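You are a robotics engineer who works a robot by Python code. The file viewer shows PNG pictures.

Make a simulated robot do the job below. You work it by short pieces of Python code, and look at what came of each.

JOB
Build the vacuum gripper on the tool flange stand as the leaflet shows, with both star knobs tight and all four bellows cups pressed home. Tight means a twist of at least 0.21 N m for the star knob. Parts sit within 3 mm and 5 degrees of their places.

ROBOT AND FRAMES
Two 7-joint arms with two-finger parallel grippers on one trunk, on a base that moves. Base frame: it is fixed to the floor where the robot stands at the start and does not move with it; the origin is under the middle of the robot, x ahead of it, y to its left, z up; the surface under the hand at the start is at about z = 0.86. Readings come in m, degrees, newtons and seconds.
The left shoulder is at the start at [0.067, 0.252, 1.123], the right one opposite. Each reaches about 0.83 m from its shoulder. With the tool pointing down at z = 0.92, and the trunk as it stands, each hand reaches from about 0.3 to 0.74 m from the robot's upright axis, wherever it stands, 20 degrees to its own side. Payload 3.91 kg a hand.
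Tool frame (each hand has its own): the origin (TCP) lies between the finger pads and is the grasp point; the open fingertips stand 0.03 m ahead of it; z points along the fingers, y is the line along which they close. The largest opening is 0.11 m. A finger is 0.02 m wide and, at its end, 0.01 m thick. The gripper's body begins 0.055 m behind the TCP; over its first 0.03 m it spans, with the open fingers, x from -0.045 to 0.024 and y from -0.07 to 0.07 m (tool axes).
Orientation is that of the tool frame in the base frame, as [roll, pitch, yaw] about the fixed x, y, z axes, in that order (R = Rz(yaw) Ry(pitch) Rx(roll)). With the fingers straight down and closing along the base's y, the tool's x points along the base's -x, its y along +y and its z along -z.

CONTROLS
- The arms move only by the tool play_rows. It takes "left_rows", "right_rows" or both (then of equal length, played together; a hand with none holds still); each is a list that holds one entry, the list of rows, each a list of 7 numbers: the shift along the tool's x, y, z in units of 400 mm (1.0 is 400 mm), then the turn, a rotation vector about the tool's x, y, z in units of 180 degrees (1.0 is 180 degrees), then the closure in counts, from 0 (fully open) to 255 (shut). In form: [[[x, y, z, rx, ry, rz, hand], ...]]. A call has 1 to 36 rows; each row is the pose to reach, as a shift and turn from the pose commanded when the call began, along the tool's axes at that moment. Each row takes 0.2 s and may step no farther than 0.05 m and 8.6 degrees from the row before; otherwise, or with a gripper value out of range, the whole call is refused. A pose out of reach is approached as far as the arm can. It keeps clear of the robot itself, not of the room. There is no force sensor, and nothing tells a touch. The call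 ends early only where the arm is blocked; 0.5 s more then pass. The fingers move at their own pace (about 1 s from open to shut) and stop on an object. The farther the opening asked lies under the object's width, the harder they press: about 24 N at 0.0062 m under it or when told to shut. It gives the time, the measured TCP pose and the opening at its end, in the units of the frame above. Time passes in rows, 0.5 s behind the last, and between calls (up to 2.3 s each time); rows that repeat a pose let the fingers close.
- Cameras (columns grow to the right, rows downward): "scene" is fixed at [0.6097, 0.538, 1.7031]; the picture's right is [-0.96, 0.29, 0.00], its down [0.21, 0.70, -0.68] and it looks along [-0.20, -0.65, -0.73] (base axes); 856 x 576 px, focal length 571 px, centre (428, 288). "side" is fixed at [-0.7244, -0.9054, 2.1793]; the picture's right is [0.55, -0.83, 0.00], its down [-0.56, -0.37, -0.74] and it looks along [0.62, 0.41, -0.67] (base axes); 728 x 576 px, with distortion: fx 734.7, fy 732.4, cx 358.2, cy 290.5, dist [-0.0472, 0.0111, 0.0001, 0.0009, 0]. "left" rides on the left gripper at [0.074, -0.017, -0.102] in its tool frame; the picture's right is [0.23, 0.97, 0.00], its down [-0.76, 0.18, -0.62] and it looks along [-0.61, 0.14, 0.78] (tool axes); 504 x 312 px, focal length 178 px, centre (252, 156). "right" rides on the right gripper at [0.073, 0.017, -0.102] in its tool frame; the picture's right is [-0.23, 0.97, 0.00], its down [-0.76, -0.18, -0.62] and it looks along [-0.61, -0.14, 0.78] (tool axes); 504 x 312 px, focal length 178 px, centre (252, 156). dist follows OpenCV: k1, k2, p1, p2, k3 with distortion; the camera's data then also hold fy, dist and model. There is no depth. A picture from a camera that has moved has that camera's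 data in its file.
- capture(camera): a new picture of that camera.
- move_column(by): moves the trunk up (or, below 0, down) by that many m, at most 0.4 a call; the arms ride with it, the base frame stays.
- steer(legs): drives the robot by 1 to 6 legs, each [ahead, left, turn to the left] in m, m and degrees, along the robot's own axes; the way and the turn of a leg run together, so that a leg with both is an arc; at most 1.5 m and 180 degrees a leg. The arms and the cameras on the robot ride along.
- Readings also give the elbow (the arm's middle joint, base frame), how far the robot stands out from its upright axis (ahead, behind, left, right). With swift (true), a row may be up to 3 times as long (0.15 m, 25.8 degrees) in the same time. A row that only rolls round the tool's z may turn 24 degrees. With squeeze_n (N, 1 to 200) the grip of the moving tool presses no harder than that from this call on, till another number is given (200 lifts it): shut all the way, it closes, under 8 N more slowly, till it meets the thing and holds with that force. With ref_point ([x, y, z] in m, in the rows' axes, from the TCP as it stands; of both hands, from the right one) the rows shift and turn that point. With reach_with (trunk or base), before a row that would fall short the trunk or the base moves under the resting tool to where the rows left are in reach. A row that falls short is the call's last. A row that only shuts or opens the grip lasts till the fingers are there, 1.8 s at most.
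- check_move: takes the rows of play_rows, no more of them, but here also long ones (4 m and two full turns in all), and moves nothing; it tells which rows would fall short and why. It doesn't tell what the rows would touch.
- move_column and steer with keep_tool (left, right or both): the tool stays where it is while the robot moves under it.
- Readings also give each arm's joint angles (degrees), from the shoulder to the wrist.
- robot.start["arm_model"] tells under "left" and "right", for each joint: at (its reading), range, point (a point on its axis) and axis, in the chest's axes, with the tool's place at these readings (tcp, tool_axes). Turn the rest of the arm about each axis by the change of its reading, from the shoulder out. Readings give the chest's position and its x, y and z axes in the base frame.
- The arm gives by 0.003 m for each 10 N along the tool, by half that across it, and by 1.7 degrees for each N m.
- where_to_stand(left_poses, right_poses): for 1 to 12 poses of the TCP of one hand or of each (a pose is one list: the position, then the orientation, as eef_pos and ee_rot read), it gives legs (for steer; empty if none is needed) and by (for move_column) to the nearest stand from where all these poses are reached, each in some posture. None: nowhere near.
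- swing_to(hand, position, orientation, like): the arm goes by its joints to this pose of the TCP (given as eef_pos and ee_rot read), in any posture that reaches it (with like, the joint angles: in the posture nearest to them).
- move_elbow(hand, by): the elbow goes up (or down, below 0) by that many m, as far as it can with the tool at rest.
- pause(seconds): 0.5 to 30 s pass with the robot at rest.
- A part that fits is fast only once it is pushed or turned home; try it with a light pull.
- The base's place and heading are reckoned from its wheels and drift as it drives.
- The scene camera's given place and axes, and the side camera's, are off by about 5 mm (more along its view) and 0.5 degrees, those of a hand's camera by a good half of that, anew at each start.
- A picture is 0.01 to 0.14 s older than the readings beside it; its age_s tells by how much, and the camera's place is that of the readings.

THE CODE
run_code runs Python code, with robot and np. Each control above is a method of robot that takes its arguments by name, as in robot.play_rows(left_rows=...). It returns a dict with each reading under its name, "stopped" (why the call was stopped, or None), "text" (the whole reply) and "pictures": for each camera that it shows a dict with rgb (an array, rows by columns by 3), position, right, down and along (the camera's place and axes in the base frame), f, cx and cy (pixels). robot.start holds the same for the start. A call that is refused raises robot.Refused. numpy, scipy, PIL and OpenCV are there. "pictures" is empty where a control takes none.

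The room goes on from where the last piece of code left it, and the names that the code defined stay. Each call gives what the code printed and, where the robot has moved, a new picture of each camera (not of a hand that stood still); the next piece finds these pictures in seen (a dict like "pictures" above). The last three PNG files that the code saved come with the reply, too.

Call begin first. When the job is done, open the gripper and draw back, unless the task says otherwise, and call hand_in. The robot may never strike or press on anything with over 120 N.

Request:
begin()

```text
The code runs in /workdir/runs/start0.
time: 0.0
left_eef_pos: [0.3324, 0.3189, 1.1792]
left_ee_rot: [-179.9, 0.1, 180.0]
left_finger_gap: 0.1098
left_joint angles: [18.2, 119.4, 44.4, 121.1, -47.8, 99.3, -131.1]
left_elbow: [0.1177, 0.5298, 1.2997]
right_eef_pos: [0.3144, -0.3873, 1.2112]
right_ee_rot: [180.0, -0.1, -179.8]
right_finger_gap: 0.1099
right_joint angles: [36.4, 118.1, 27.1, 114.8, -47.7, 106.6, -143.9]
right_elbow: [0.0688, -0.5388, 1.2965]
trunk travel left (down, up): [-0.388, 0.127]
robot x, y, heading: [-0.0016, 0.0049, 0.2]
stands out: [0.393, 0.296, 0.61, 0.619]
chest position: [0.0498, 0.0002, 1.1327]
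chest axes: [[0.8834, 0.0, -0.4685], [0.0, 1.0, 0.0], [0.4685, 0.0, 0.8834]]
at 0 s; pictures: scene, right, left, side
```

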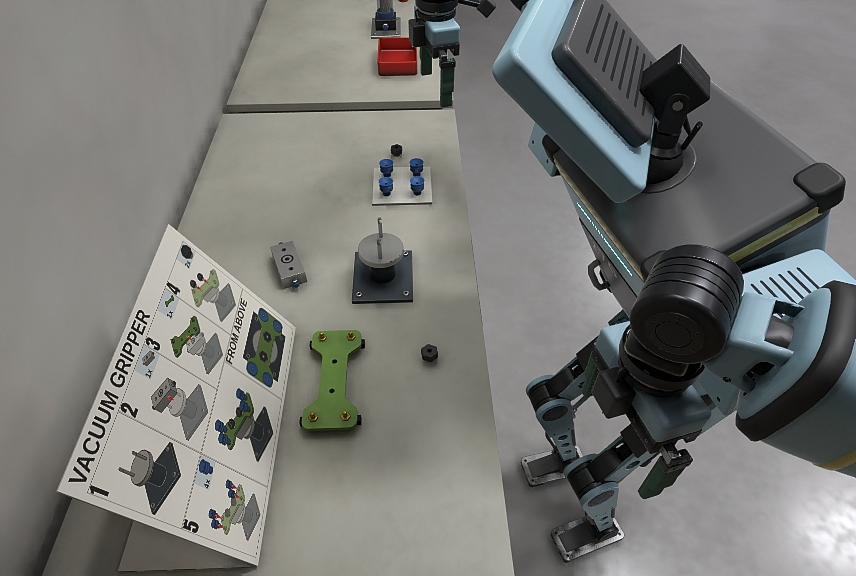

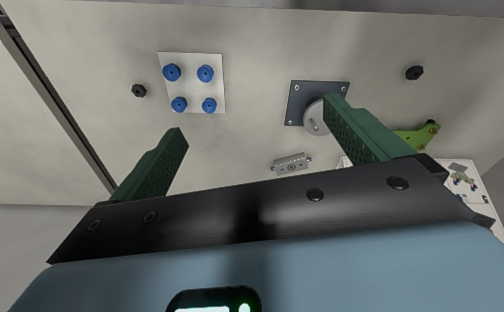

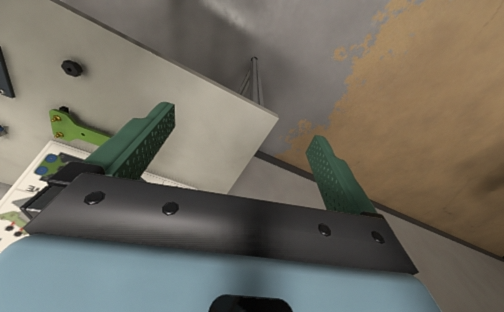

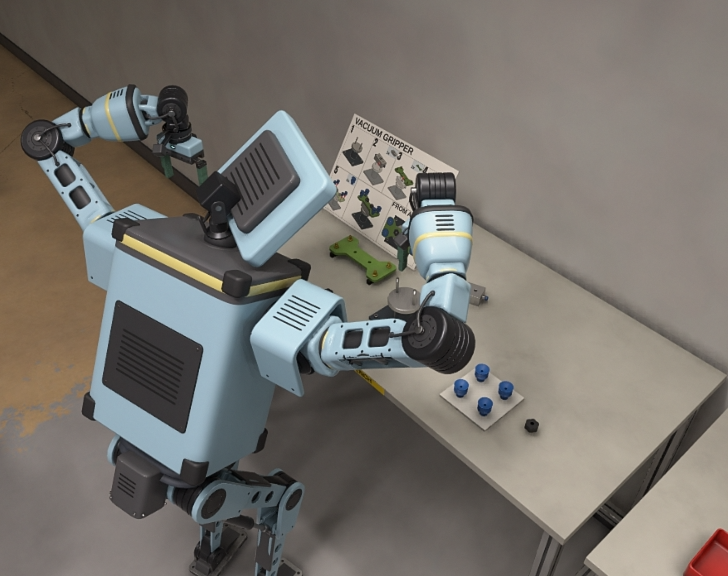

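```python
from PIL import Image
import cv2, json
print(robot.start.keys())
print(json.dumps(robot.start['arm_model'],default=lambda o: np.asarray(o).tolist())[:3000])
P=robot.start['pictures']
for k in P: print(k,{a:b for a,b in P[k].items() if a!='rgb'})
im=P['scene']['rgb']
src=np.float32([[169,225],[297,327],[258,567],[58,490]])
# leaflet: top-left = (58,490), top right=(169,225), bottom right=(297,327), bottom left=(258,567)
src=np.float32([[58,490],[169,225],[297,327],[258,567]])
dst=np.float32([[0,0],[1400,0],[1400,1000],[0,1000]])
H=cv2.getPerspectiveTransform(src,dst)
Image.fromarray(cv2.warpPerspective(im,H,(1400,1000),flags=cv2.INTER_CUBIC)).save('leaf.png')
Image.fromarray(im[130:450,250:470]).resize((880,1280),Image.BICUBIC).save('parts.png')
```

```text
dict_keys(['stopped', 'text', 'time', 'left_eef_pos', 'left_ee_rot', 'left_finger_gap', 'left_joint angles', 'left_elbow', 'right_eef_pos', 'right_ee_rot', 'right_finger_gap', 'right_joint angles', 'right_elbow', 'trunk travel left (down, up)', 'robot x, y, heading', 'stands out', 'chest position', 'chest axes', 'pictures', 'arm_model'])
{"left": {"at": [18.22, 119.45, 44.41, 121.06, -47.81, 99.26, -131.05], "range": [[-66.0, 170.0], [-23.0, 147.0], [-147.0, 147.0], [2.0, 144.0], [-164.0, 164.0], [-115.0, 115.0], [-172.0, 172.0]], "point": [[0.02, 0.182, 0.0], [0.02, 0.252, 0.0], [0.0047, 0.3389, 0.0466], [-0.0165, 0.5315, 0.1795], [0.036, 0.4754, 0.2478], [0.1399, 0.32, 0.341], [0.1656, 0.32, 0.2924]], "axis": [[0.0, -1.0, 0.0], [0.9498, 0.0, 0.3127], [0.1537, -0.8708, -0.467], [0.8592, 0.3512, -0.372], [-0.4973, 0.744, -0.4463], [0.6659, 0.6571, 0.3532], [-0.4687, 0.0002, 0.8833]], "slides": [false, false, false, false, false, false, false], "tcp": [0.2289, 0.32, 0.1732], "tool_axes": [[-0.8833, -0.0004, -0.4687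], [-0.0003, 1.0, -0.0004], [0.4687, -0.0002, -0.8833]]}, "right": {"at": [36.43, 118.09, 27.14, 114.82, -47.7, 106.55, -143.91], "range": [[-66.0, 170.0], [-23.0, 147.0], [-147.0, 147.0], [2.0, 144.0], [-164.0, 164.0], [-115.0, 115.0], [-172.0, 172.0]], "point": [[0.02, -0.182, 0.0], [0.02, -0.252, 0.0], [-0.0079, -0.3401, 0.0378], [-0.0587, -0.5392, 0.1516], [-0.0062, -0.5049, 0.2331], [0.1087, -0.3868, 0.3615], [0.1345, -0.3868, 0.3129]], "axis": [[0.0, -1.0, 0.0], [-0.8046, 0.0, -0.5938], [-0.2796, -0.8822, 0.3788], [-0.8332, 0.419, 0.3608], [0.5503, 0.5653, 0.6145], [-0.5212, 0.8075, -0.2762], [0.4685, 0.0002, -0.8835]], "slides": [false, false, false, false, false, false, false], "tcp": [0.1977, -0.3868, 0.1936], "tool_axes": [[-0.8835, -0.0009, -0.4685], [-0.0009, 1.0, -0.0002], [0.4685, 0.0002, -0.8835]]}}
scene {'position': array([0.6097, 0.538 , 1.7031]), 'right': array([-0.9574,  0.2886,  0.    ]), 'down': array([ 0.2106,  0.6985, -0.6839]), 'along': array([-0.1974, -0.6548, -0.7295]), 'f': 571.4, 'cx': 428.0, 'cy': 288.0, 'age_s': 0.091}
right {'position': array([ 0.2419, -0.3691,  1.3135]), 'right': array([2.260e-01, 9.741e-01, 2.000e-04]), 'down': array([ 0.7615, -0.1767,  0.6236]), 'along': array([ 0.6076, -0.1407, -0.7817]), 'f': 178.3, 'cx': 252.0, 'cy': 156.0, 'age_s': 0.026}
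left {'position': array([0.2576, 0.3027, 1.2809]), 'right': array([-0.2279,  0.9736, -0.0012]), 'down': array([0.7621, 0.1792, 0.6221]), 'along': array([ 0.606 ,  0.1409, -0.7829]), 'f': 178.3, 'cx': 252.0, 'cy': 156.0, 'age_s': 0.026}
side {'position': array([-0.7244, -0.9054,  2.1793]), 'right': array([ 0.5534, -0.8329,  0.    ]), 'down': array([-0.5563, -0.3696, -0.7442]), 'along': array([ 0.6199,  0.4119, -0.6679]), 'f': 734.7, 'cx': 358.2, 'cy': 290.5, 'fy': 732.4, 'dist': array([-0.0472,  0.0111,  0.0001,  0.0009,  0.    ]), 'model': 'radial', 'age_s': 0.086}
at 0 s; pictures: leaf.png, parts.png
```

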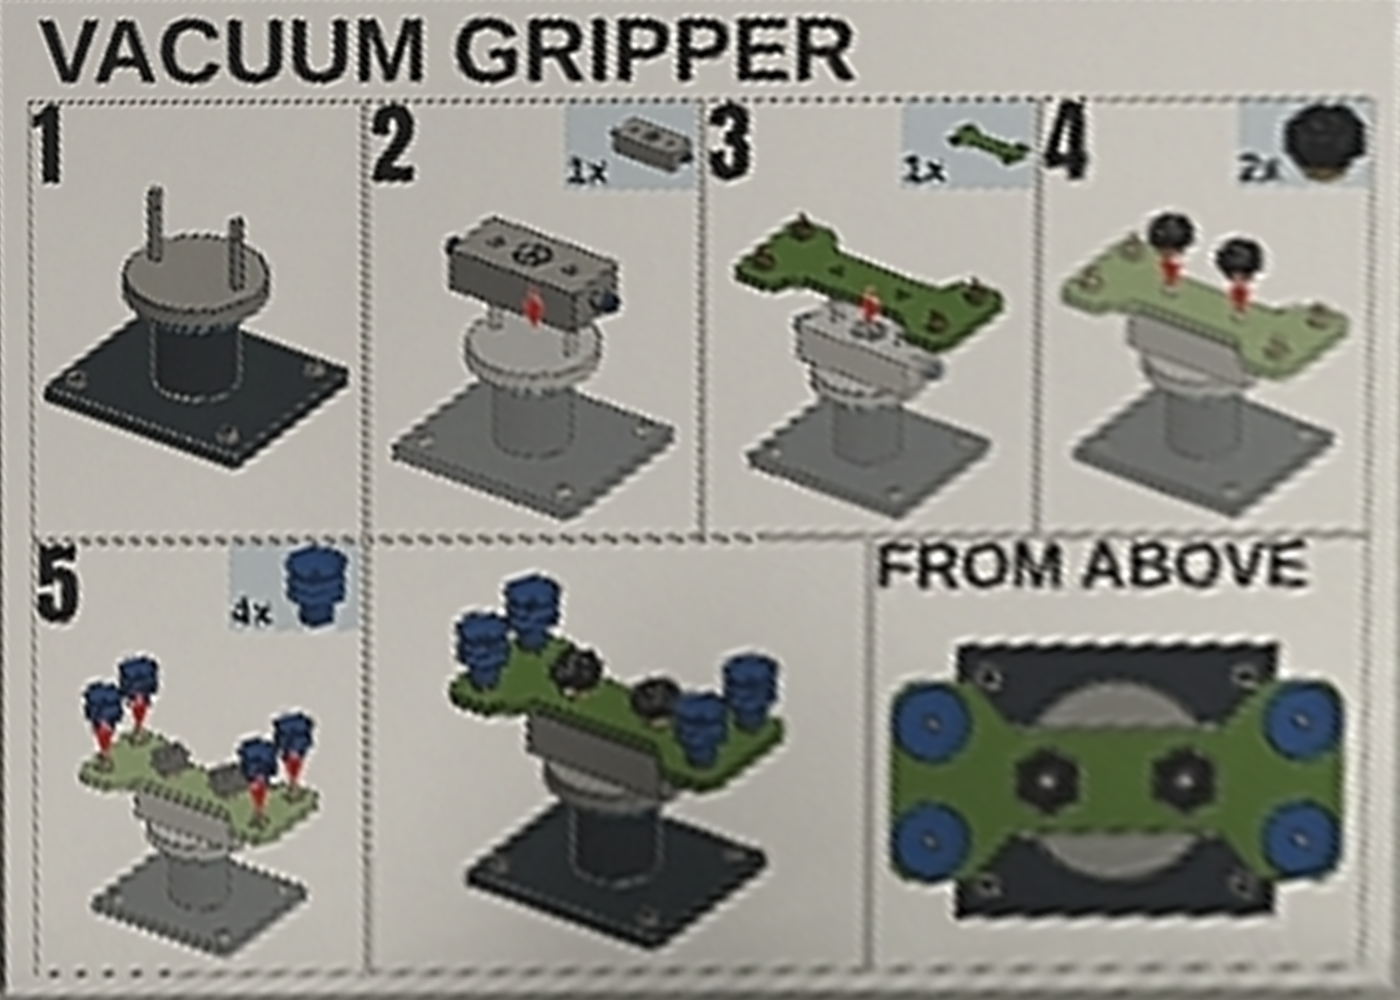

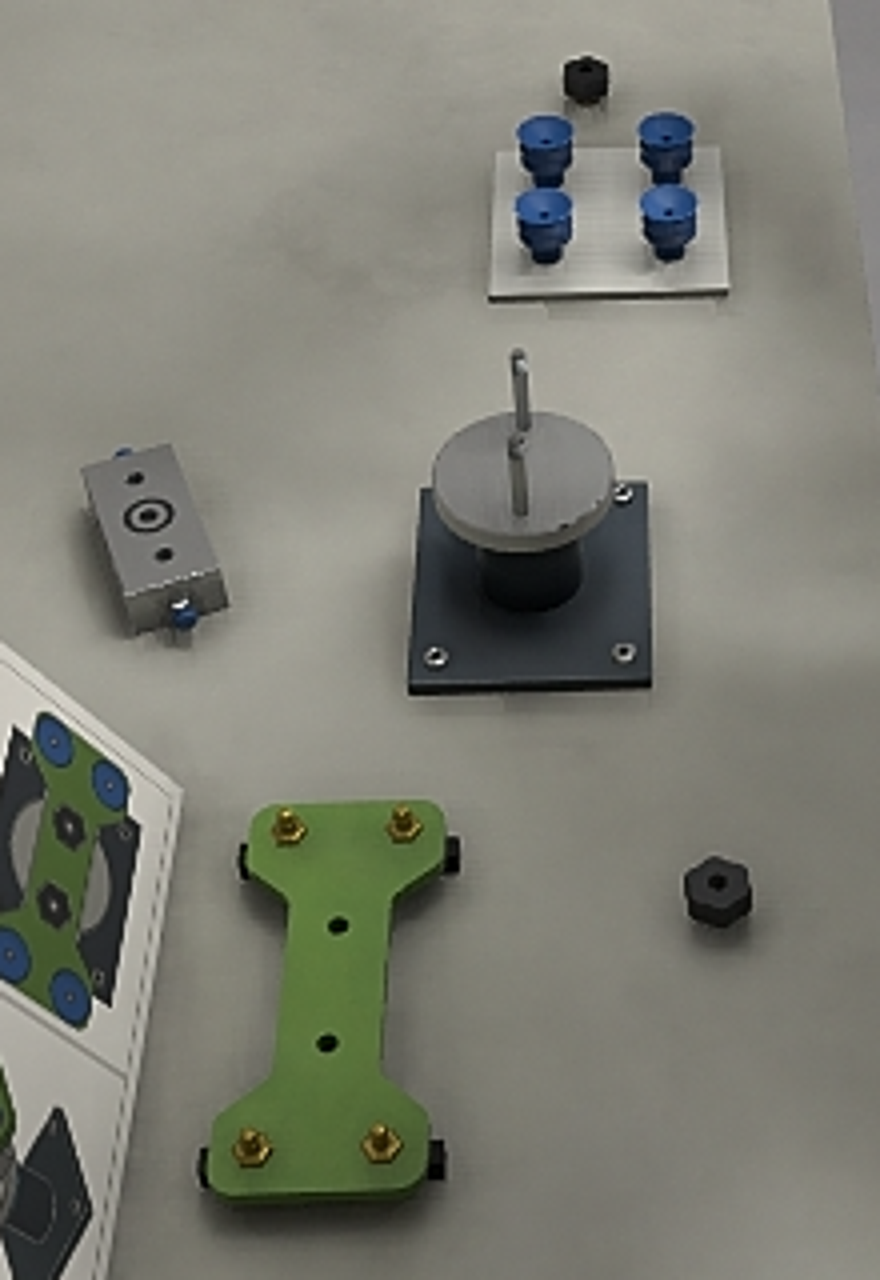

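```python
from scipy.spatial.transform import Rotation as Rot
np.set_printoptions(precision=4,suppress=True,linewidth=160)
def ray(c,u,v):
    if 'dist' in c:
        K=np.array([[c['f'],0,c['cx']],[0,c['fy'],c['cy']],[0,0,1]])
        x,y=cv2.undistortPoints(np.array([[[u,v]]],float),K,np.array(c['dist']))[0,0]
    else:
        x,y=(u-c['cx'])/c['f'],(v-c['cy'])/c['f']
    d=np.array(c['along'])+x*np.array(c['right'])+y*np.array(c['down'])
    return np.array(c['position']),d/np.linalg.norm(d)
def onz(c,u,v,z):
    o,d=ray(c,u,v); return o+d*(z-o[2])/d[2]
def proj(c,p):
    q=np.asarray(p,float)-c['position']
    x,y,z=q@c['right'],q@c['down'],q@c['along']
    x=x/z;y=y/z
    if 'dist' in c:
        k1,k2,p1,p2,k3=c['dist'];r2=x*x+y*y;s=1+k1*r2+k2*r2*r2
        x,y=x*s+2*p1*x*y+p2*(r2+2*x*x),y*s+p1*(r2+2*y*y)+2*p2*x*y
        return np.array([c['cx']+c['f']*x,c['cy']+c['fy']*y]).T
    return np.array([c['cx']+c['f']*x,c['cy']+c['f']*y]).T
def tri(obs):
    A=np.zeros((3,3));b=np.zeros(3)
    for c,u,v in obs:
        o,d=ray(c,u,v);M=np.eye(3)-np.outer(d,d);A+=M;b+=M@o
    p=np.linalg.solve(A,b)
    return p,[np.round(proj(c,p)-[u,v],1) for c,u,v in obs]
S=P['scene'];Sd=P['side'];Rr=P['right'];Ll=P['left']
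print('knobR',tri([(S,396.5,149),(Sd,532,424),(Rr,139,90)]))
print('knobL',tri([(S,429.5,351),(Ll,71,68),(Rr,415,72)]))
for n,(u,v,z) in dict(flange=(380.5,249,.94),base1=(352,303,.86),base2=(413,302,.86),base3=(412,251,.865),block=(287,259,.89),plateh1=(334.5,361.5,.88),plateh2=(332,391,.88),tray1=(372.5,205,.86),tray2=(432,203.5,.86),tray3=(430,167,.86),leafBR=(297,327,.86),leafBL=(258,567,.86),te1=(456,110,.86),te2=(513,575,.86),te3=(222,113,.86)).items():
    print(n,onz(S,u,v,z))
print(tri([(S,297,327),(Sd,420,300)]))
print('leaf TL',tri([(S,58,490),(Sd,354,113)]))
print('leaf TR',tri([(S,169,225),(Sd,460,168)]))
Image.fromarray(Sd['rgb'][100:460,300:560]).resize((1040,1440),Image.BICUBIC).save('a.png')
Image.fromarray(Rr['rgb']).resize((1512,936),Image.BICUBIC).save('b.png')
```

```text
knobR (array([ 0.3227, -0.6691,  0.8862]), [array([2.3, 2.4]), array([ 0.2, -0.9]), array([-1.8,  2.3])])
knobL (array([ 0.4264, -0.0408,  0.8867]), [array([3.3, 2.3]), array([-2.2,  0.4]), array([-1.7,  2. ])])
flange [ 0.462  -0.2739  0.94  ]
base1 [ 0.5369 -0.2232  0.86  ]
base2 [ 0.4209 -0.191   0.86  ]
base3 [ 0.3844 -0.3281  0.865 ]
block [ 0.6427 -0.3531  0.89  ]
plateh1 [ 0.596  -0.0784  0.88  ]
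plateh2 [ 0.6111 -0.0193  0.88  ]
tray1 [ 0.4291 -0.5113  0.86  ]
tray2 [ 0.2941 -0.4765  0.86  ]
tray3 [ 0.2559 -0.6181  0.86  ]
leafBR [ 0.6493 -0.1933  0.86  ]
leafBL [0.7605 0.2212 0.86  ]
te1 [ 0.1038 -0.8631  0.86  ]
te2 [0.4258 0.3329 0.86  ]
te3 [ 0.7447 -1.0391  0.86  ]
(array([ 0.6376, -0.2258,  0.8028]), [array([8.4, 4.7]), array([ 5.6, -3.9])])
leaf TL (array([0.9015, 0.188 , 1.1285]), [array([2.1, 1. ]), array([ 0.5, -0.5])])
leaf TR (array([ 0.7964, -0.2152,  1.1327]), [array([-0.4, -0.3]), array([-0.2,  0.2])])
at 0 s; pictures: a.png, b.png
```

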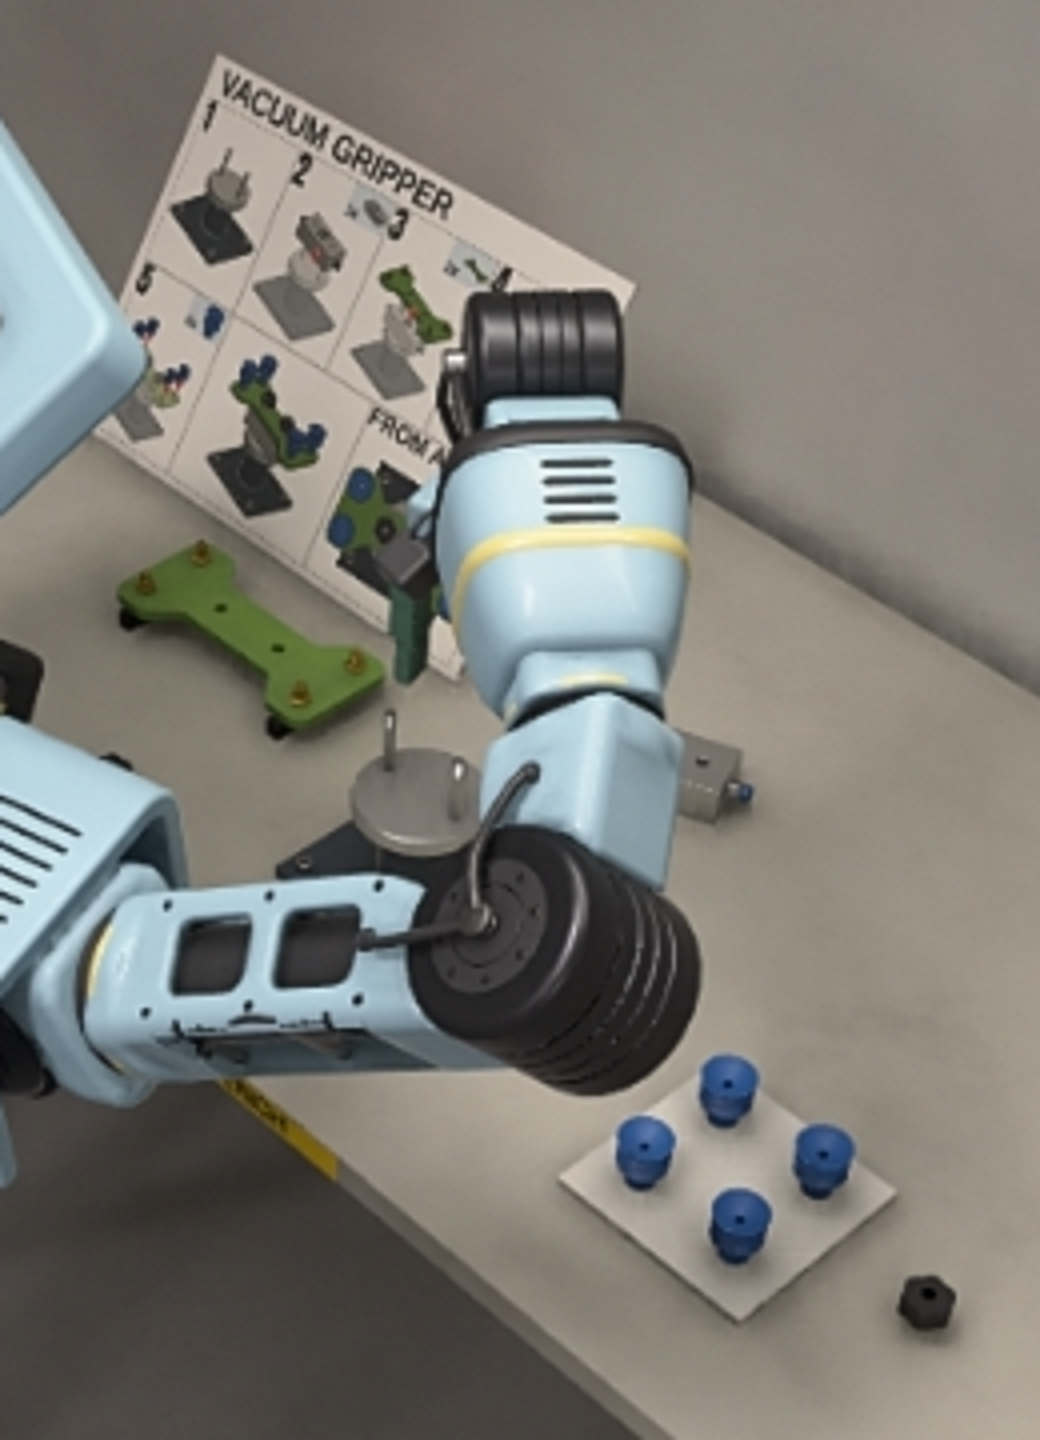

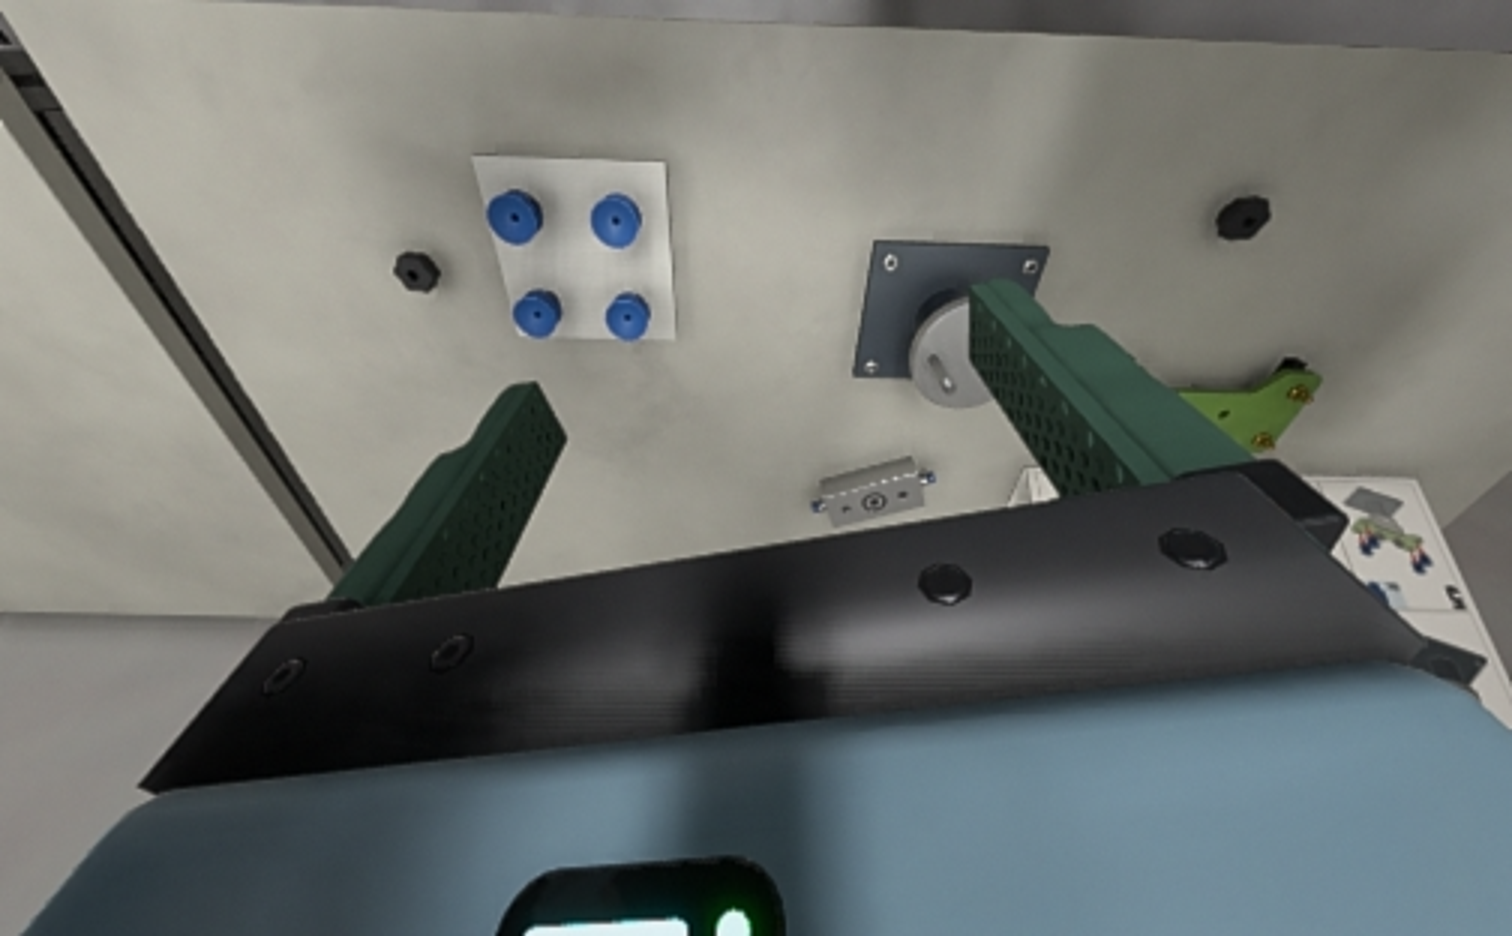

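```python
R0=np.diag([-1.,1,-1])
def Rz(a): return Rot.from_euler('z',a,degrees=True).as_matrix()
def Rx(a): return Rot.from_euler('x',a,degrees=True).as_matrix()
def Ry(a): return Rot.from_euler('y',a,degrees=True).as_matrix()
def RT(psi,tilt=0): return Rz(psi)@R0@Ry(tilt)
def meas(r,h): return np.array(r[h+'_eef_pos'],float),Rot.from_euler('xyz',r[h+'_ee_rot'],degrees=True).as_matrix()
cmd={h:meas(robot.start,h) for h in('left','right')}
grip={'left':0,'right':0}
last=robot.start
def g2c(gap): return float(np.clip(255*(1-gap/0.11),0,255))
def mkrows(h,wps,step=0.03,astep=8.0):
    p0,Q0=cmd[h]; rows=[]; pa,Qa=p0,Q0; poses=[]
    for (p,Q,g) in wps:
        p=np.array(p,float)
        rv=Rot.from_matrix(Qa.T@Q).as_rotvec()
        n=max(1,int(np.ceil(np.linalg.norm(p-pa)/step-1e-6)),int(np.ceil(np.degrees(np.linalg.norm(rv))/astep-1e-6)))
        for i in range(1,n+1):
            poses.append((pa+(p-pa)*i/n,Qa@Rot.from_rotvec(rv*i/n).as_matrix(),g))
        pa,Qa=p,Q
    return poses
def torows(h,poses):
    p0,Q0=cmd[h]
    return [[*map(float,Q0.T@(p-p0)/0.4),*map(float,Rot.from_matrix(Q0.T@Q).as_rotvec()/np.pi),float(g)] for p,Q,g in poses]
def psi_of(Q): 
    M=Q@R0.T; return np.degrees(np.arctan2(M[1,0],M[0,0]))
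def rep(r,h):
    p,Q=meas(r,h);pc,Qc=cmd[h]
    print(f"t={r['time']:.1f} {h} p={p} psi={psi_of(Q):.1f} err_mm={np.round((p-pc)*1e3,1)} rerr={np.round(np.degrees(Rot.from_matrix(Q@Qc.T).as_rotvec()),2)} gap={r[h+'_finger_gap']:.4f} j={np.round(r[h+'_joint angles'],0)}", 'STOP:'+str(r['stopped']) if r['stopped'] else '')
def play(h,poses,quiet=False,**kw):
    global last
    while poses:
        # keep each call's total turn under 170 deg
        n=0;Q0=cmd[h][1];acc=0;Qa=Q0
        for p,Q,g in poses[:36]:
            acc+=np.degrees(Rot.from_matrix(Qa.T@Q).magnitude());Qa=Q
            if acc>172:break
            n+=1
        ch,poses=poses[:n],poses[n:]
        r=robot.play_rows(**{h+'_rows':[torows(h,ch)]},**kw); last=r
        cmd[h]=(ch[-1][0],ch[-1][1]); grip[h]=ch[-1][2]
        if r['stopped']:
            rep(r,h);print(r['text']); cmd[h]=meas(r,h); raise RuntimeError('stopped')
    if not quiet: rep(r,h)
    return r
def go(h,p=None,Q=None,g=None,step=0.03,astep=8.0,hold=0,quiet=False,**kw):
    p=cmd[h][0] if p is None else np.array(p,float); Q=cmd[h][1] if Q is None else Q; g=grip[h] if g is None else g
    poses=mkrows(h,[(p,Q,g)],step,astep); poses+=[poses[-1]]*hold
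    return play(h,poses,quiet,**kw)
def chk(h,wps):
    r=robot.check_move(**{h+'_rows':[torows(h,[(np.array(p,float),Q,0) for p,Q in wps])]}); print(r['text'])
shots=[]
def snap(h,name=None):
    r=robot.capture(camera=h); c=dict(r['pictures'][h]); c['cam']=h
    if h in('left','right'):
        c['tp'],c['tR']=meas(r if h+'_eef_pos' in r else last,h)
    shots.append(c); return len(shots)-1
def show(c,name,box=None,s=3):
    im=c['rgb'] if isinstance(c,dict) else c
    if box: im=im[box[1]:box[3],box[0]:box[2]]
    Image.fromarray(im).resize((int(im.shape[1]*s),int(im.shape[0]*s)),Image.BICUBIC).save(name)
chk('right',[([0.46,-0.27,1.08],RT(-15))])
r=go('right',[0.45,-0.27,1.08],RT(-15))
print(r['text']); print(r['pictures'].keys())
i=snap('right'); show(shots[i],'a.png'); print({k:v for k,v in shots[i].items() if k!='rgb'})
```

```text
every row is in reach
t=2.1 right p=[ 0.4508 -0.27    1.0791] psi=-15.0 err_mm=[ 0.8  0.  -0.9] rerr=[-0.24  0.27  0.  ] gap=0.1099 j=[  -4.  137.   40.  111.  -54.   76. -120.] 
time: 2.1
left_eef_pos: [0.3326, 0.3189, 1.1792]
left_ee_rot: [-179.9, 0.1, 180.0]
left_finger_gap: 0.1098
left_joint angles: [18.2, 119.5, 44.4, 121.1, -47.8, 99.3, -131.0]
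left_elbow: [0.1177, 0.5298, 1.2997]
right_eef_pos: [0.4508, -0.27, 1.0791]
right_ee_rot: [-179.7, -0.2, 165.0]
right_finger_gap: 0.1099
right_joint angles: [-3.8, 136.7, 40.2, 111.1, -54.0, 76.0, -120.1]
right_elbow: [0.221, -0.466, 1.3306]
right joints allow a turn about the tool's z of: [300.0, -60.0]
trunk travel left (down, up): [-0.388, 0.127]
robot x, y, heading: [-0.0016, 0.0049, 0.2]
stands out: [0.504, 0.295, 0.61, 0.547]
chest position: [0.0499, 0.0002, 1.1327]
chest axes: [[0.8834, -0.0001, -0.4686], [0.0001, 1.0, 0.0], [0.4686, 0.0, 0.8834]]
dict_keys([])
{'position': array([ 0.3836, -0.2331,  1.1816]), 'right': array([ 0.4711,  0.8821, -0.0036]), 'down': array([ 0.6928, -0.3675,  0.6205]), 'along': array([ 0.546 , -0.2948, -0.7842]), 'f': 178.3, 'cx': 252.0, 'cy': 156.0, 'age_s': 0.031, 'cam': 'right', 'tp': array([ 0.4508, -0.27  ,  1.0791]), 'tR': array([[-0.9659,  0.2588, -0.0047],
       [ 0.2588,  0.9659, -0.0042],
       [ 0.0035, -0.0052, -1.    ]])}
at 2 s; pictures: scene, right, side, a.png
```

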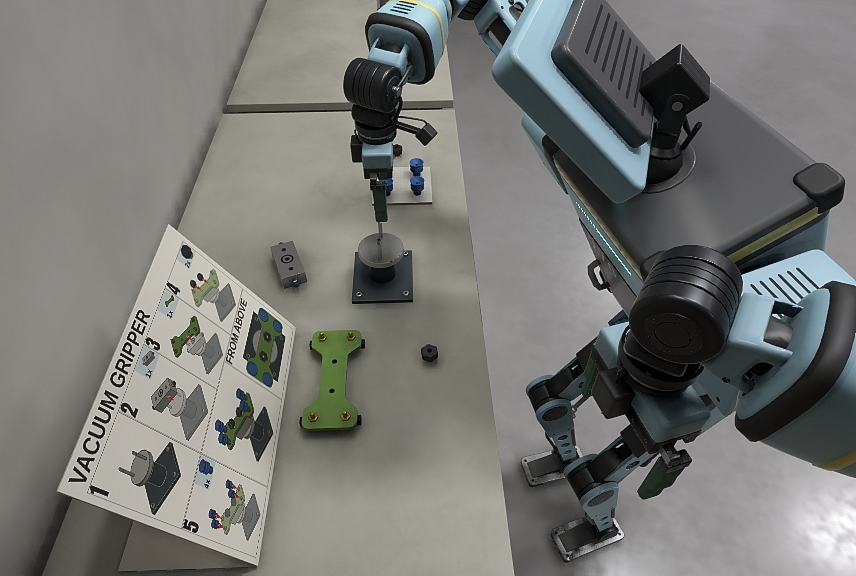

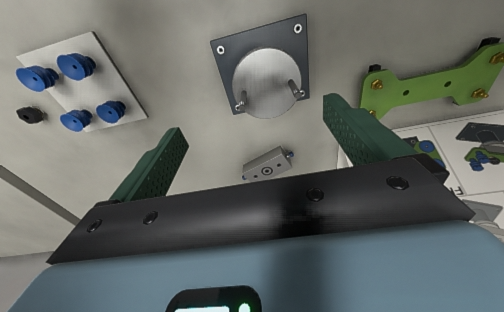

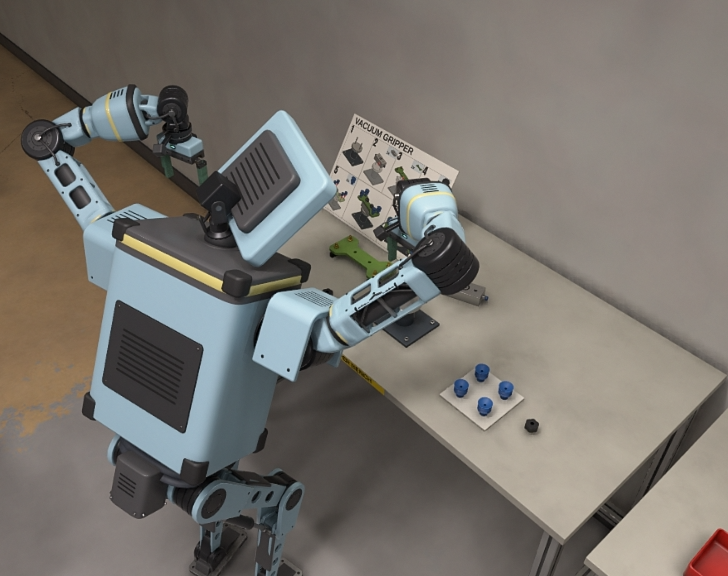

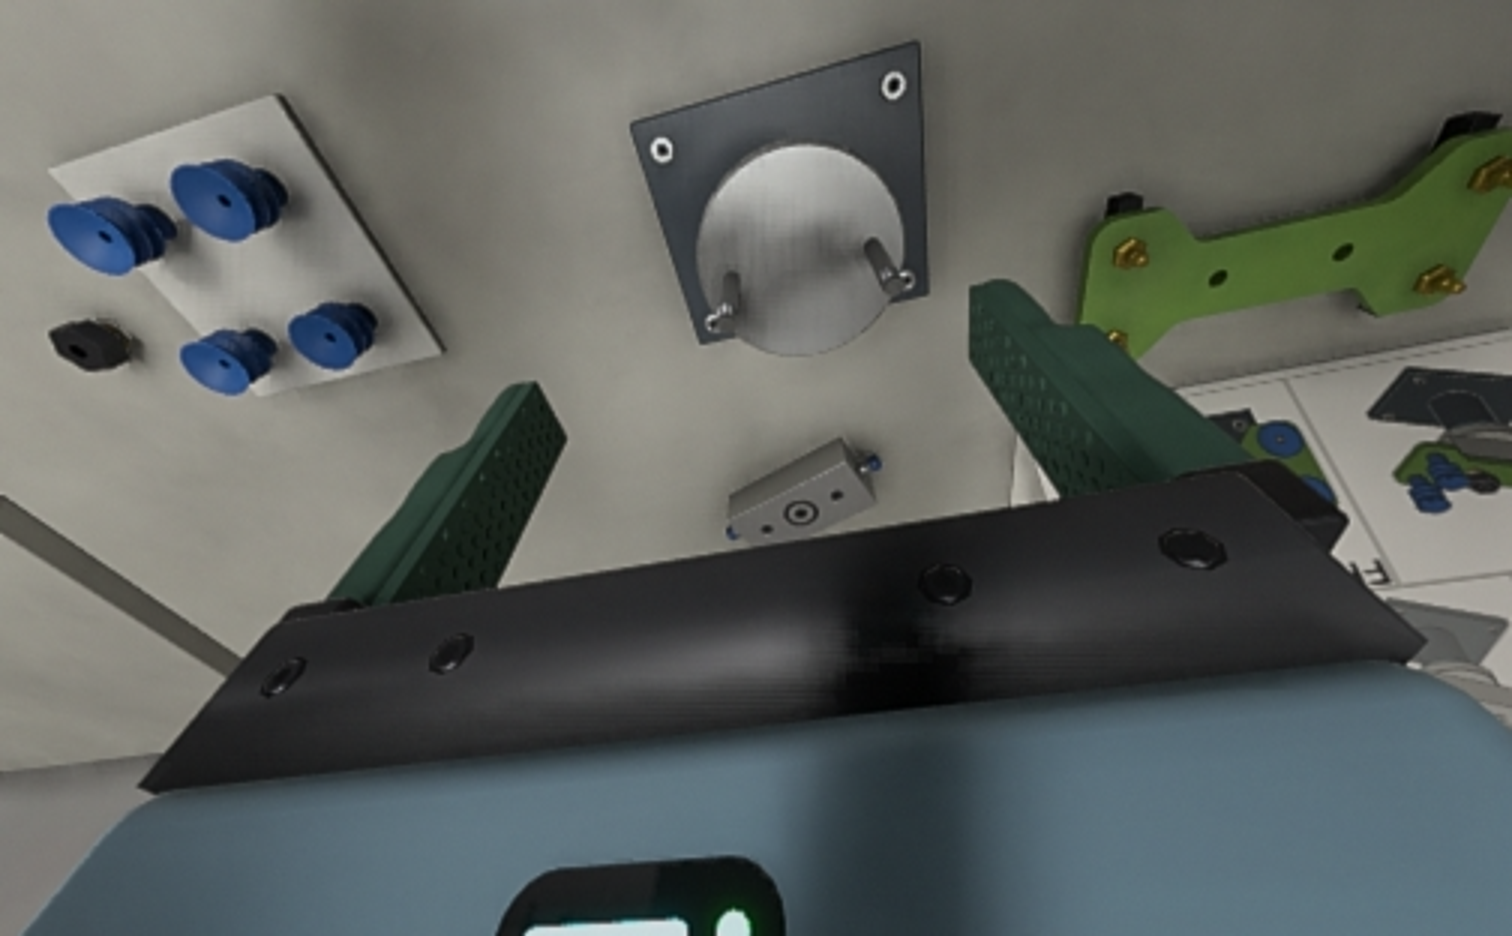

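```python
views=[([0.46,-0.27,1.08],-60),([0.46,-0.27,1.08],-105),([0.46,-0.27,1.08],-150),([0.46,-0.27,1.08],-195),([0.46,-0.27,1.08],-240),([0.46,-0.27,1.08],-285)]
for p,ps in views:
    go('right',p,RT(ps),hold=2); snap('right')
def sheet(ids,name,s=2,cols=2):
    ims=[np.array(Image.fromarray(shots[i]['rgb']).resize((int(504*s),int(312*s)),Image.BICUBIC)) for i in ids]
    while len(ims)%cols: ims.append(ims[0]*0)
    Image.fromarray(np.vstack([np.hstack(ims[i:i+cols]) for i in range(0,len(ims),cols)])).save(name)
sheet([1,2,3,4,5,6],'a.png')
```

```text
t=3.9 right p=[ 0.4596 -0.2708  1.0813] psi=-60.2 err_mm=[-0.4 -0.8  1.3] rerr=[-0.14  0.04 -0.2 ] gap=0.1099 j=[ -7. 136.  43. 109. -56.  78. -75.] 
t=5.6 right p=[ 0.4594 -0.2705  1.0813] psi=-105.4 err_mm=[-0.6 -0.5  1.3] rerr=[ 0.03  0.1  -0.4 ] gap=0.1099 j=[ -6. 136.  43. 109. -55.  77. -30.] 
t=7.5 right p=[ 0.4593 -0.2708  1.0811] psi=-150.3 err_mm=[-0.7 -0.8  1.1] rerr=[-0.09 -0.05 -0.3 ] gap=0.1099 j=[ -6. 136.  42. 109. -55.  77.  15.] 
t=9.3 right p=[ 0.4613 -0.2709  1.0808] psi=165.0 err_mm=[ 1.3 -0.9  0.8] rerr=[-0.03 -0.1   0.  ] gap=0.1099 j=[ -5. 137.  42. 109. -54.  77.  60.] 
t=10.9 right p=[ 0.4613 -0.2704  1.0813] psi=119.7 err_mm=[ 1.3 -0.4  1.3] rerr=[-0.14  0.04 -0.3 ] gap=0.1099 j=[ -5. 137.  41. 109. -54.  76. 105.] 
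t=12.6 right p=[ 0.4614 -0.2708  1.081 ] psi=74.6 err_mm=[ 1.4 -0.8  1. ] rerr=[-0.03 -0.1  -0.4 ] gap=0.1099 j=[ -3. 140.  37. 109. -52.  74. 148.]
at 13 s; pictures: scene, right, side
```

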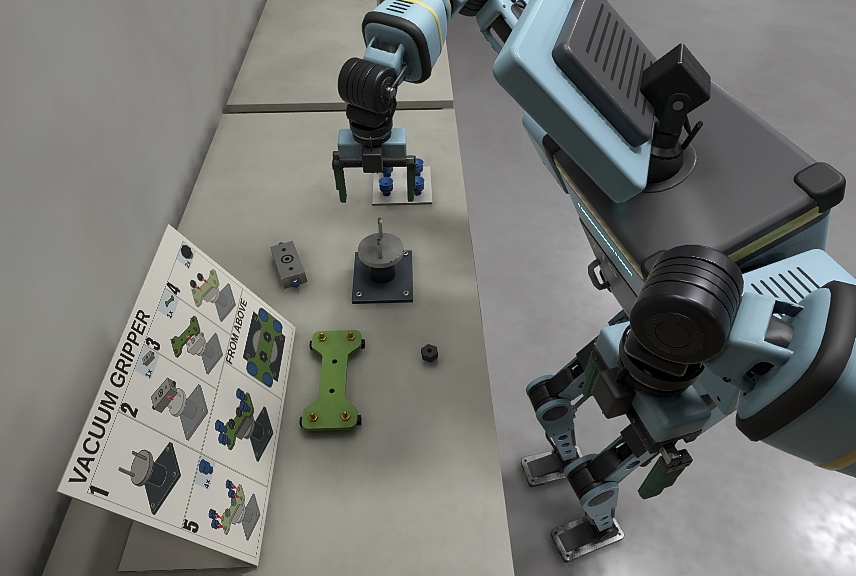

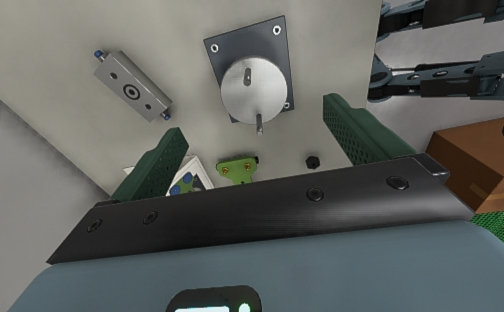

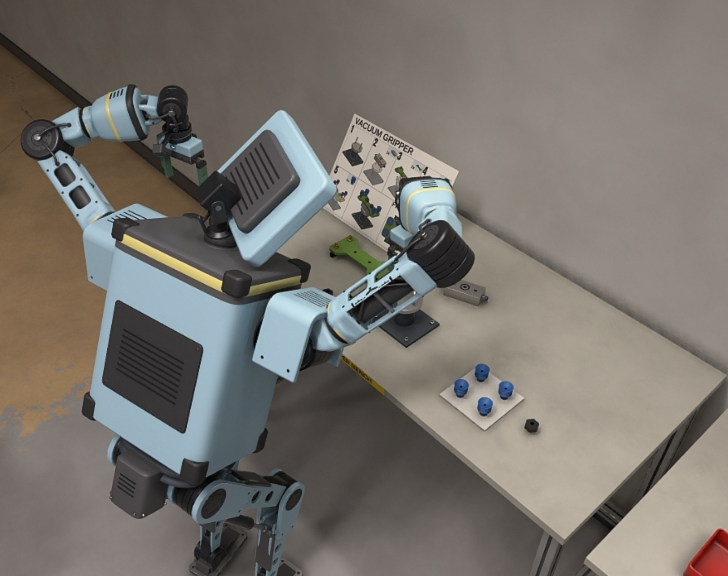

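View /workdir/runs/start0/a.png

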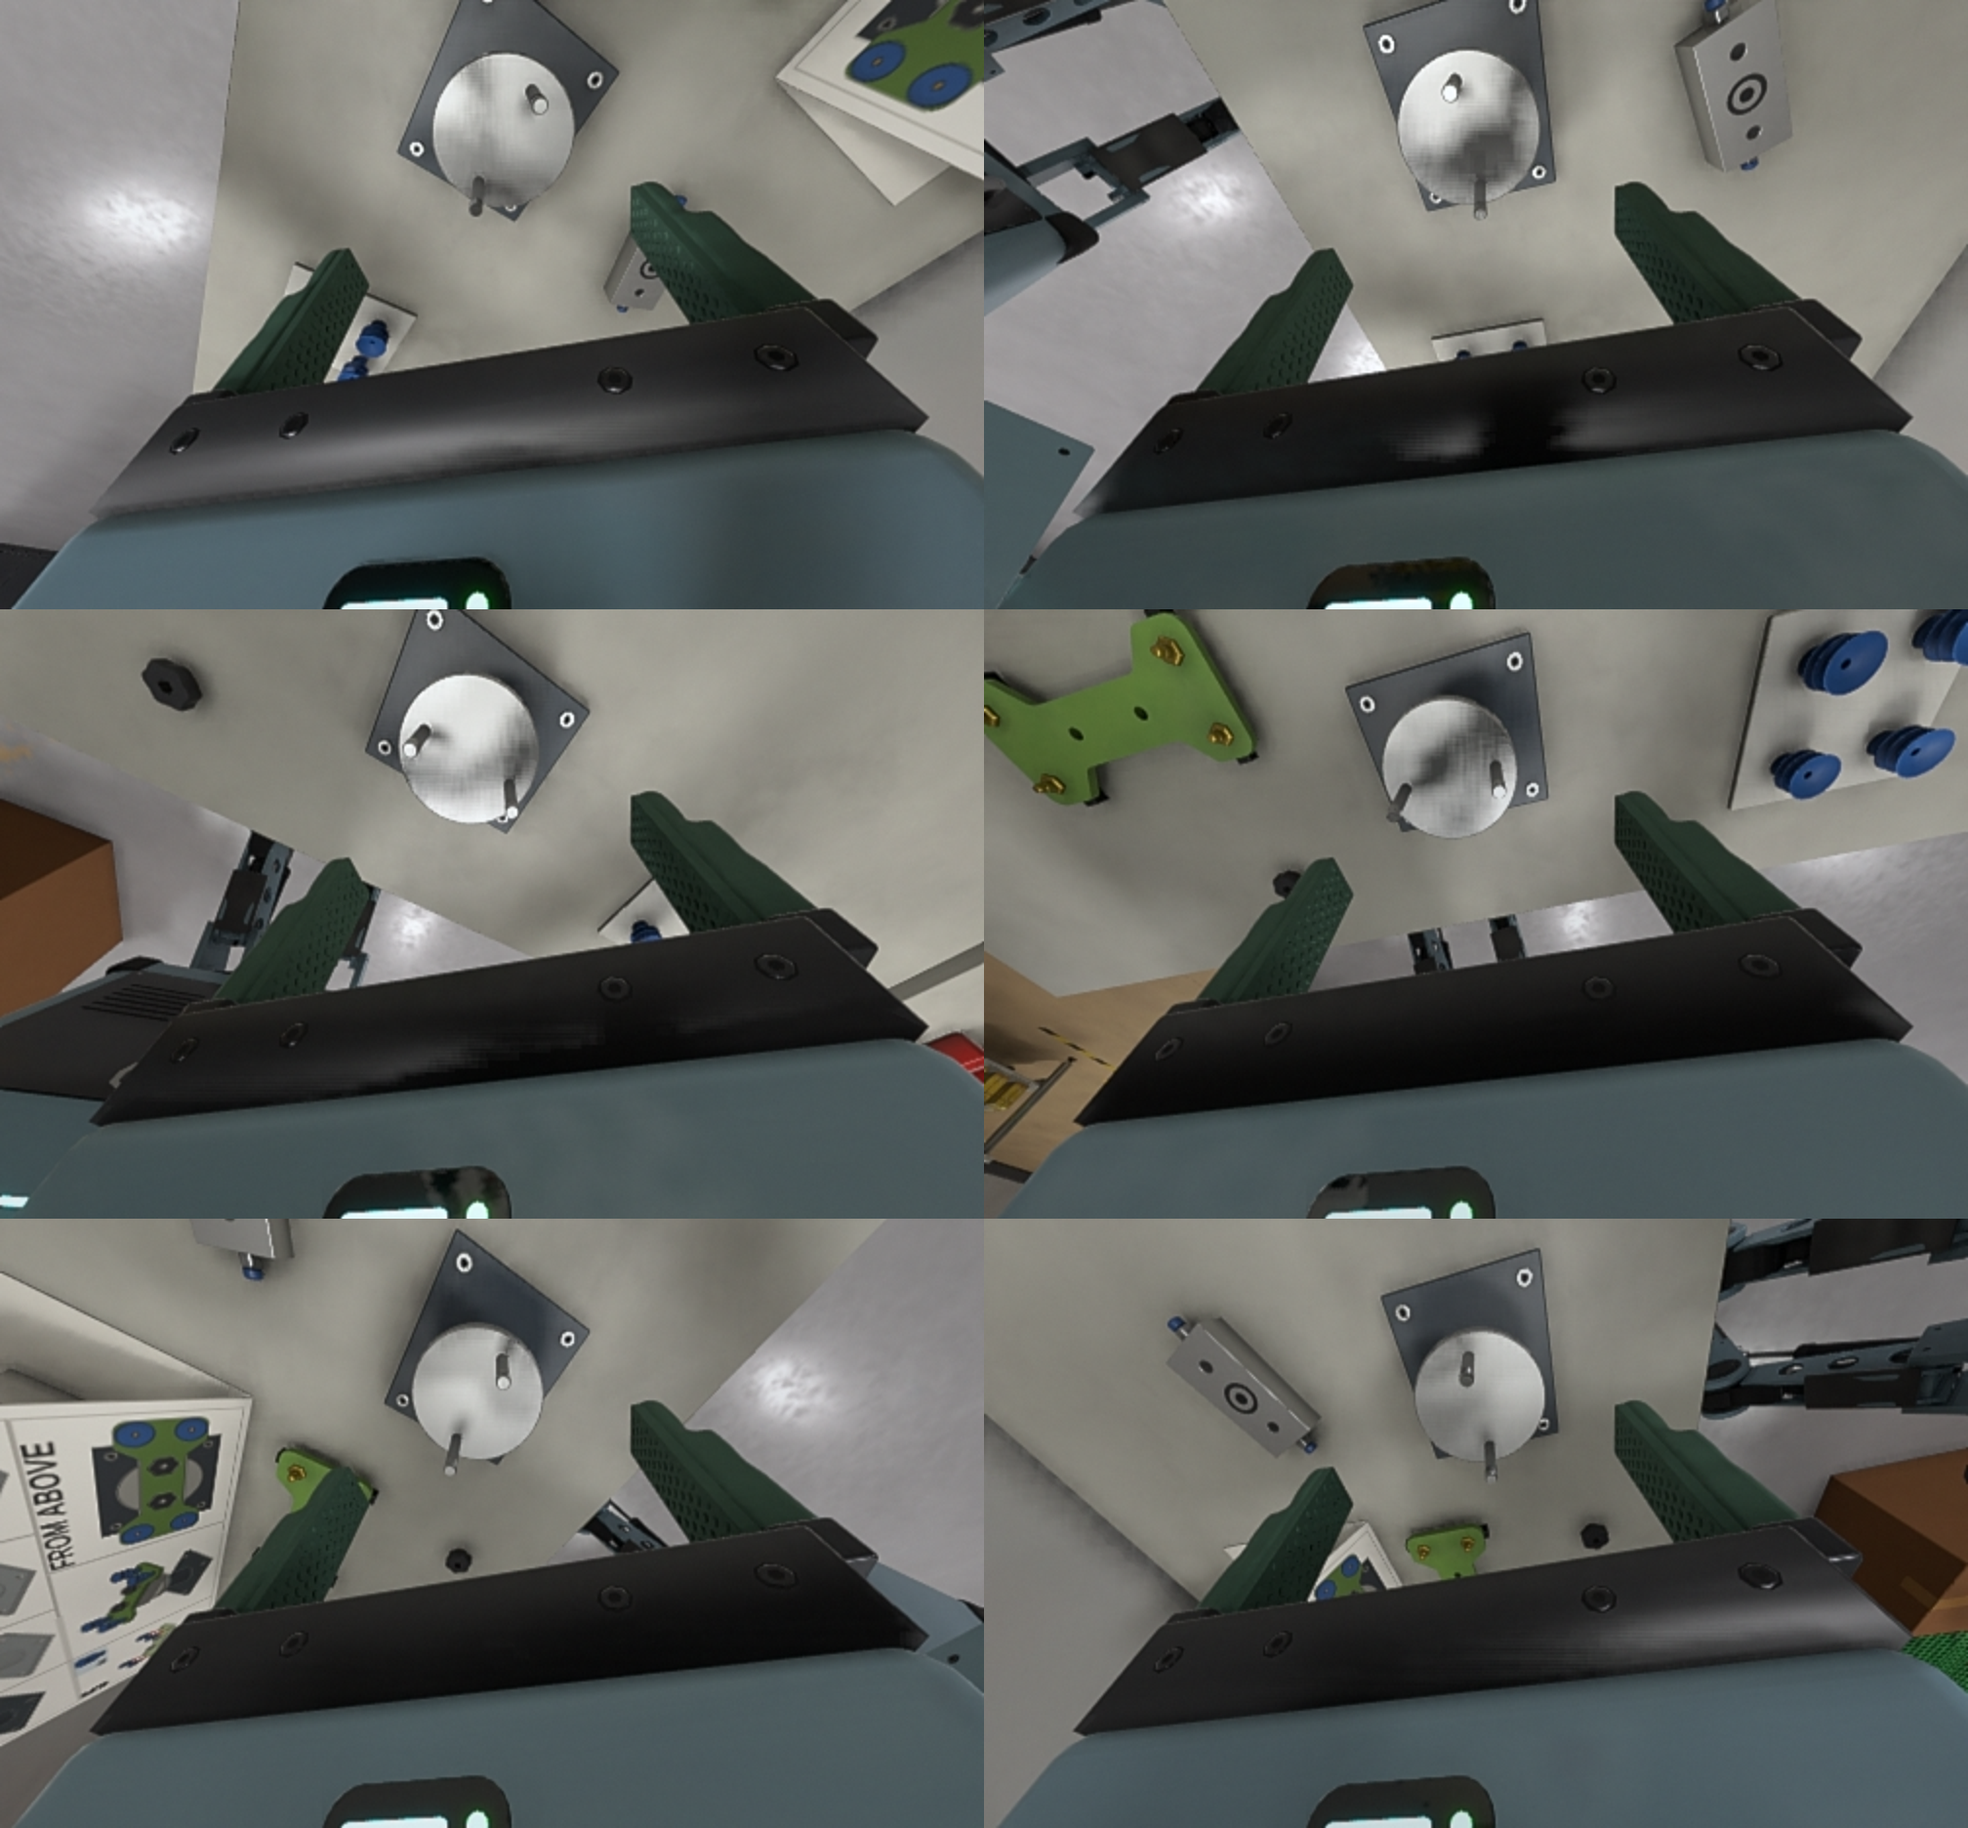

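```python
k=2016/1990/2
def sh(i,x,y):
    j=i-1; return (i,(x*k-504*(j%2)),(y*k-312*(j//2)))
O={'sA':[(0,893/3,85/3),sh(2,1402,44),sh(3,388,755),sh(6,1561,1440)],
 'sB':[(0,661/3,150/3),sh(1,421,150),sh(4,1550,798),sh(5,574,1353),sh(6,1542,1291)],
 'sC':[sh(2,1556,174),sh(3,573,727),sh(4,1532,668),sh(5,469,1276),sh(6,1419,1326)],
 'sD':[sh(1,601,80),sh(3,439,626),sh(4,1382,711),sh(5,407,1415)],
 'stP':[sh(1,546,106),sh(2,1466,95),sh(3,415,757),sh(4,1408,825),sh(5,456,1486),sh(6,1509,1492)],
 'stM':[sh(1,481,213),sh(2,1497,216),sh(3,518,821),sh(4,1516,800),sh(5,509,1398),sh(6,1483,1394)],
 'bC':[(0,800/3,513/3),sh(2,1766,95),sh(6,1254,1413)],
 'bP':[(0,837/3,495/3),sh(2,1758,51),sh(6,1287,1442)],
 'bM':[(0,767/3,529/3),sh(2,1774,133),sh(6,1219,1381)],
 'pM':[(0,1218/3,278/3),sh(4,1154,721)],
 'pP':[(0,1343/3,252/3),sh(4,1088,742)],
 'c1':[(0,224/3,201/3),sh(4,1826,783)],
 'c2':[(0,332/3,338/3),sh(4,1868,670)],
 'c3':[(0,104/3,237/3),sh(4,1934,760)],
 'kL':[sh(3,167,693),sh(6,1613,1550)]}
X={}
for n,o in O.items():
    p,res=tri([(shots[i],u,v) for i,u,v in o]); X[n]=p; print(n,p,np.array(res).tolist())
for c in shots:
    Rc=np.array([c['right'],c['down'],c['along']]).T
    print(c['tR'].T@(c['position']-c['tp']),Rot.from_matrix(c['tR'].T@Rc).as_euler('xyz',degrees=True))
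```

```text
sA [ 0.4309 -0.1783  0.8446] [[1.1, -0.2], [0.7, 0.3], [0.9, -0.0], [0.9, -0.0]]
sB [ 0.3991 -0.3005  0.8433] [[0.7, 0.1], [0.8, 0.3], [0.6, -0.6], [0.9, 0.4], [0.7, -0.1]]
sC [ 0.4988 -0.3264  0.8425] [[1.1, -0.4], [0.7, -0.4], [0.5, -0.1], [1.0, 0.7], [1.2, 0.5]]
sD [ 0.5311 -0.204   0.8407] [[1.0, -0.4], [0.8, -0.8], [0.8, 0.1], [0.8, 0.7]]
stP [ 0.4735 -0.2194  0.9743] [[1.2, -0.2], [1.8, -1.0], [1.2, -0.3], [1.3, -0.1], [1.0, 0.7], [1.5, 0.6]]
stM [ 0.4564 -0.2847  0.9758] [[1.2, -0.3], [1.6, 0.0], [1.0, -0.8], [0.9, -0.1], [1.5, 0.9], [2.3, 0.6]]
bC [ 0.6678 -0.3441  0.8587] [[0.3, 0.1], [1.3, 0.4], [1.2, -0.5]]
bP [ 0.6644 -0.3099  0.8579] [[0.2, 0.1], [1.3, 0.2], [1.0, -0.4]]
bM [ 0.6719 -0.3774  0.8584] [[0.1, 0.2], [0.9, 0.1], [1.1, -0.4]]
pM [ 0.6148 -0.0374  0.8527] [[0.4, 0.1], [0.5, -0.1]]
pP [0.6321 0.0277 0.8527] [[0.4, 0.1], [0.4, -0.1]]
c1 [ 0.3073 -0.5147  0.8699] [[0.7, -0.1], [0.6, 0.1]]
c2 [ 0.3849 -0.5374  0.8685] [[-0.2, 0.1], [-0.4, -0.0]]
c3 [ 0.2866 -0.5922  0.8701] [[0.6, -0.1], [0.6, 0.1]]
kL [ 0.4268 -0.0019  0.839 ] [[2.8, -0.9], [1.3, 1.1]]
[ 0.0748  0.0177 -0.1023] [-38.4789   0.1318 103.1064]
[ 0.0746  0.0194 -0.1009] [-38.564   -0.0358 103.0781]
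[ 0.0755  0.0174 -0.1008] [-38.5131   0.0028 103.2323]
[ 0.0749  0.0162 -0.1017] [-38.4997  -0.0916 102.9354]
[ 0.0722  0.0169 -0.102 ] [-38.615   -0.0555 103.316 ]
[ 0.0725  0.0178 -0.1008] [-38.5577  -0.1056 103.2392]
[ 0.0729  0.0178 -0.1032] [-38.4959  -0.0066 103.1569]
at 13 s; pictures: none, as the robot has not moved
```

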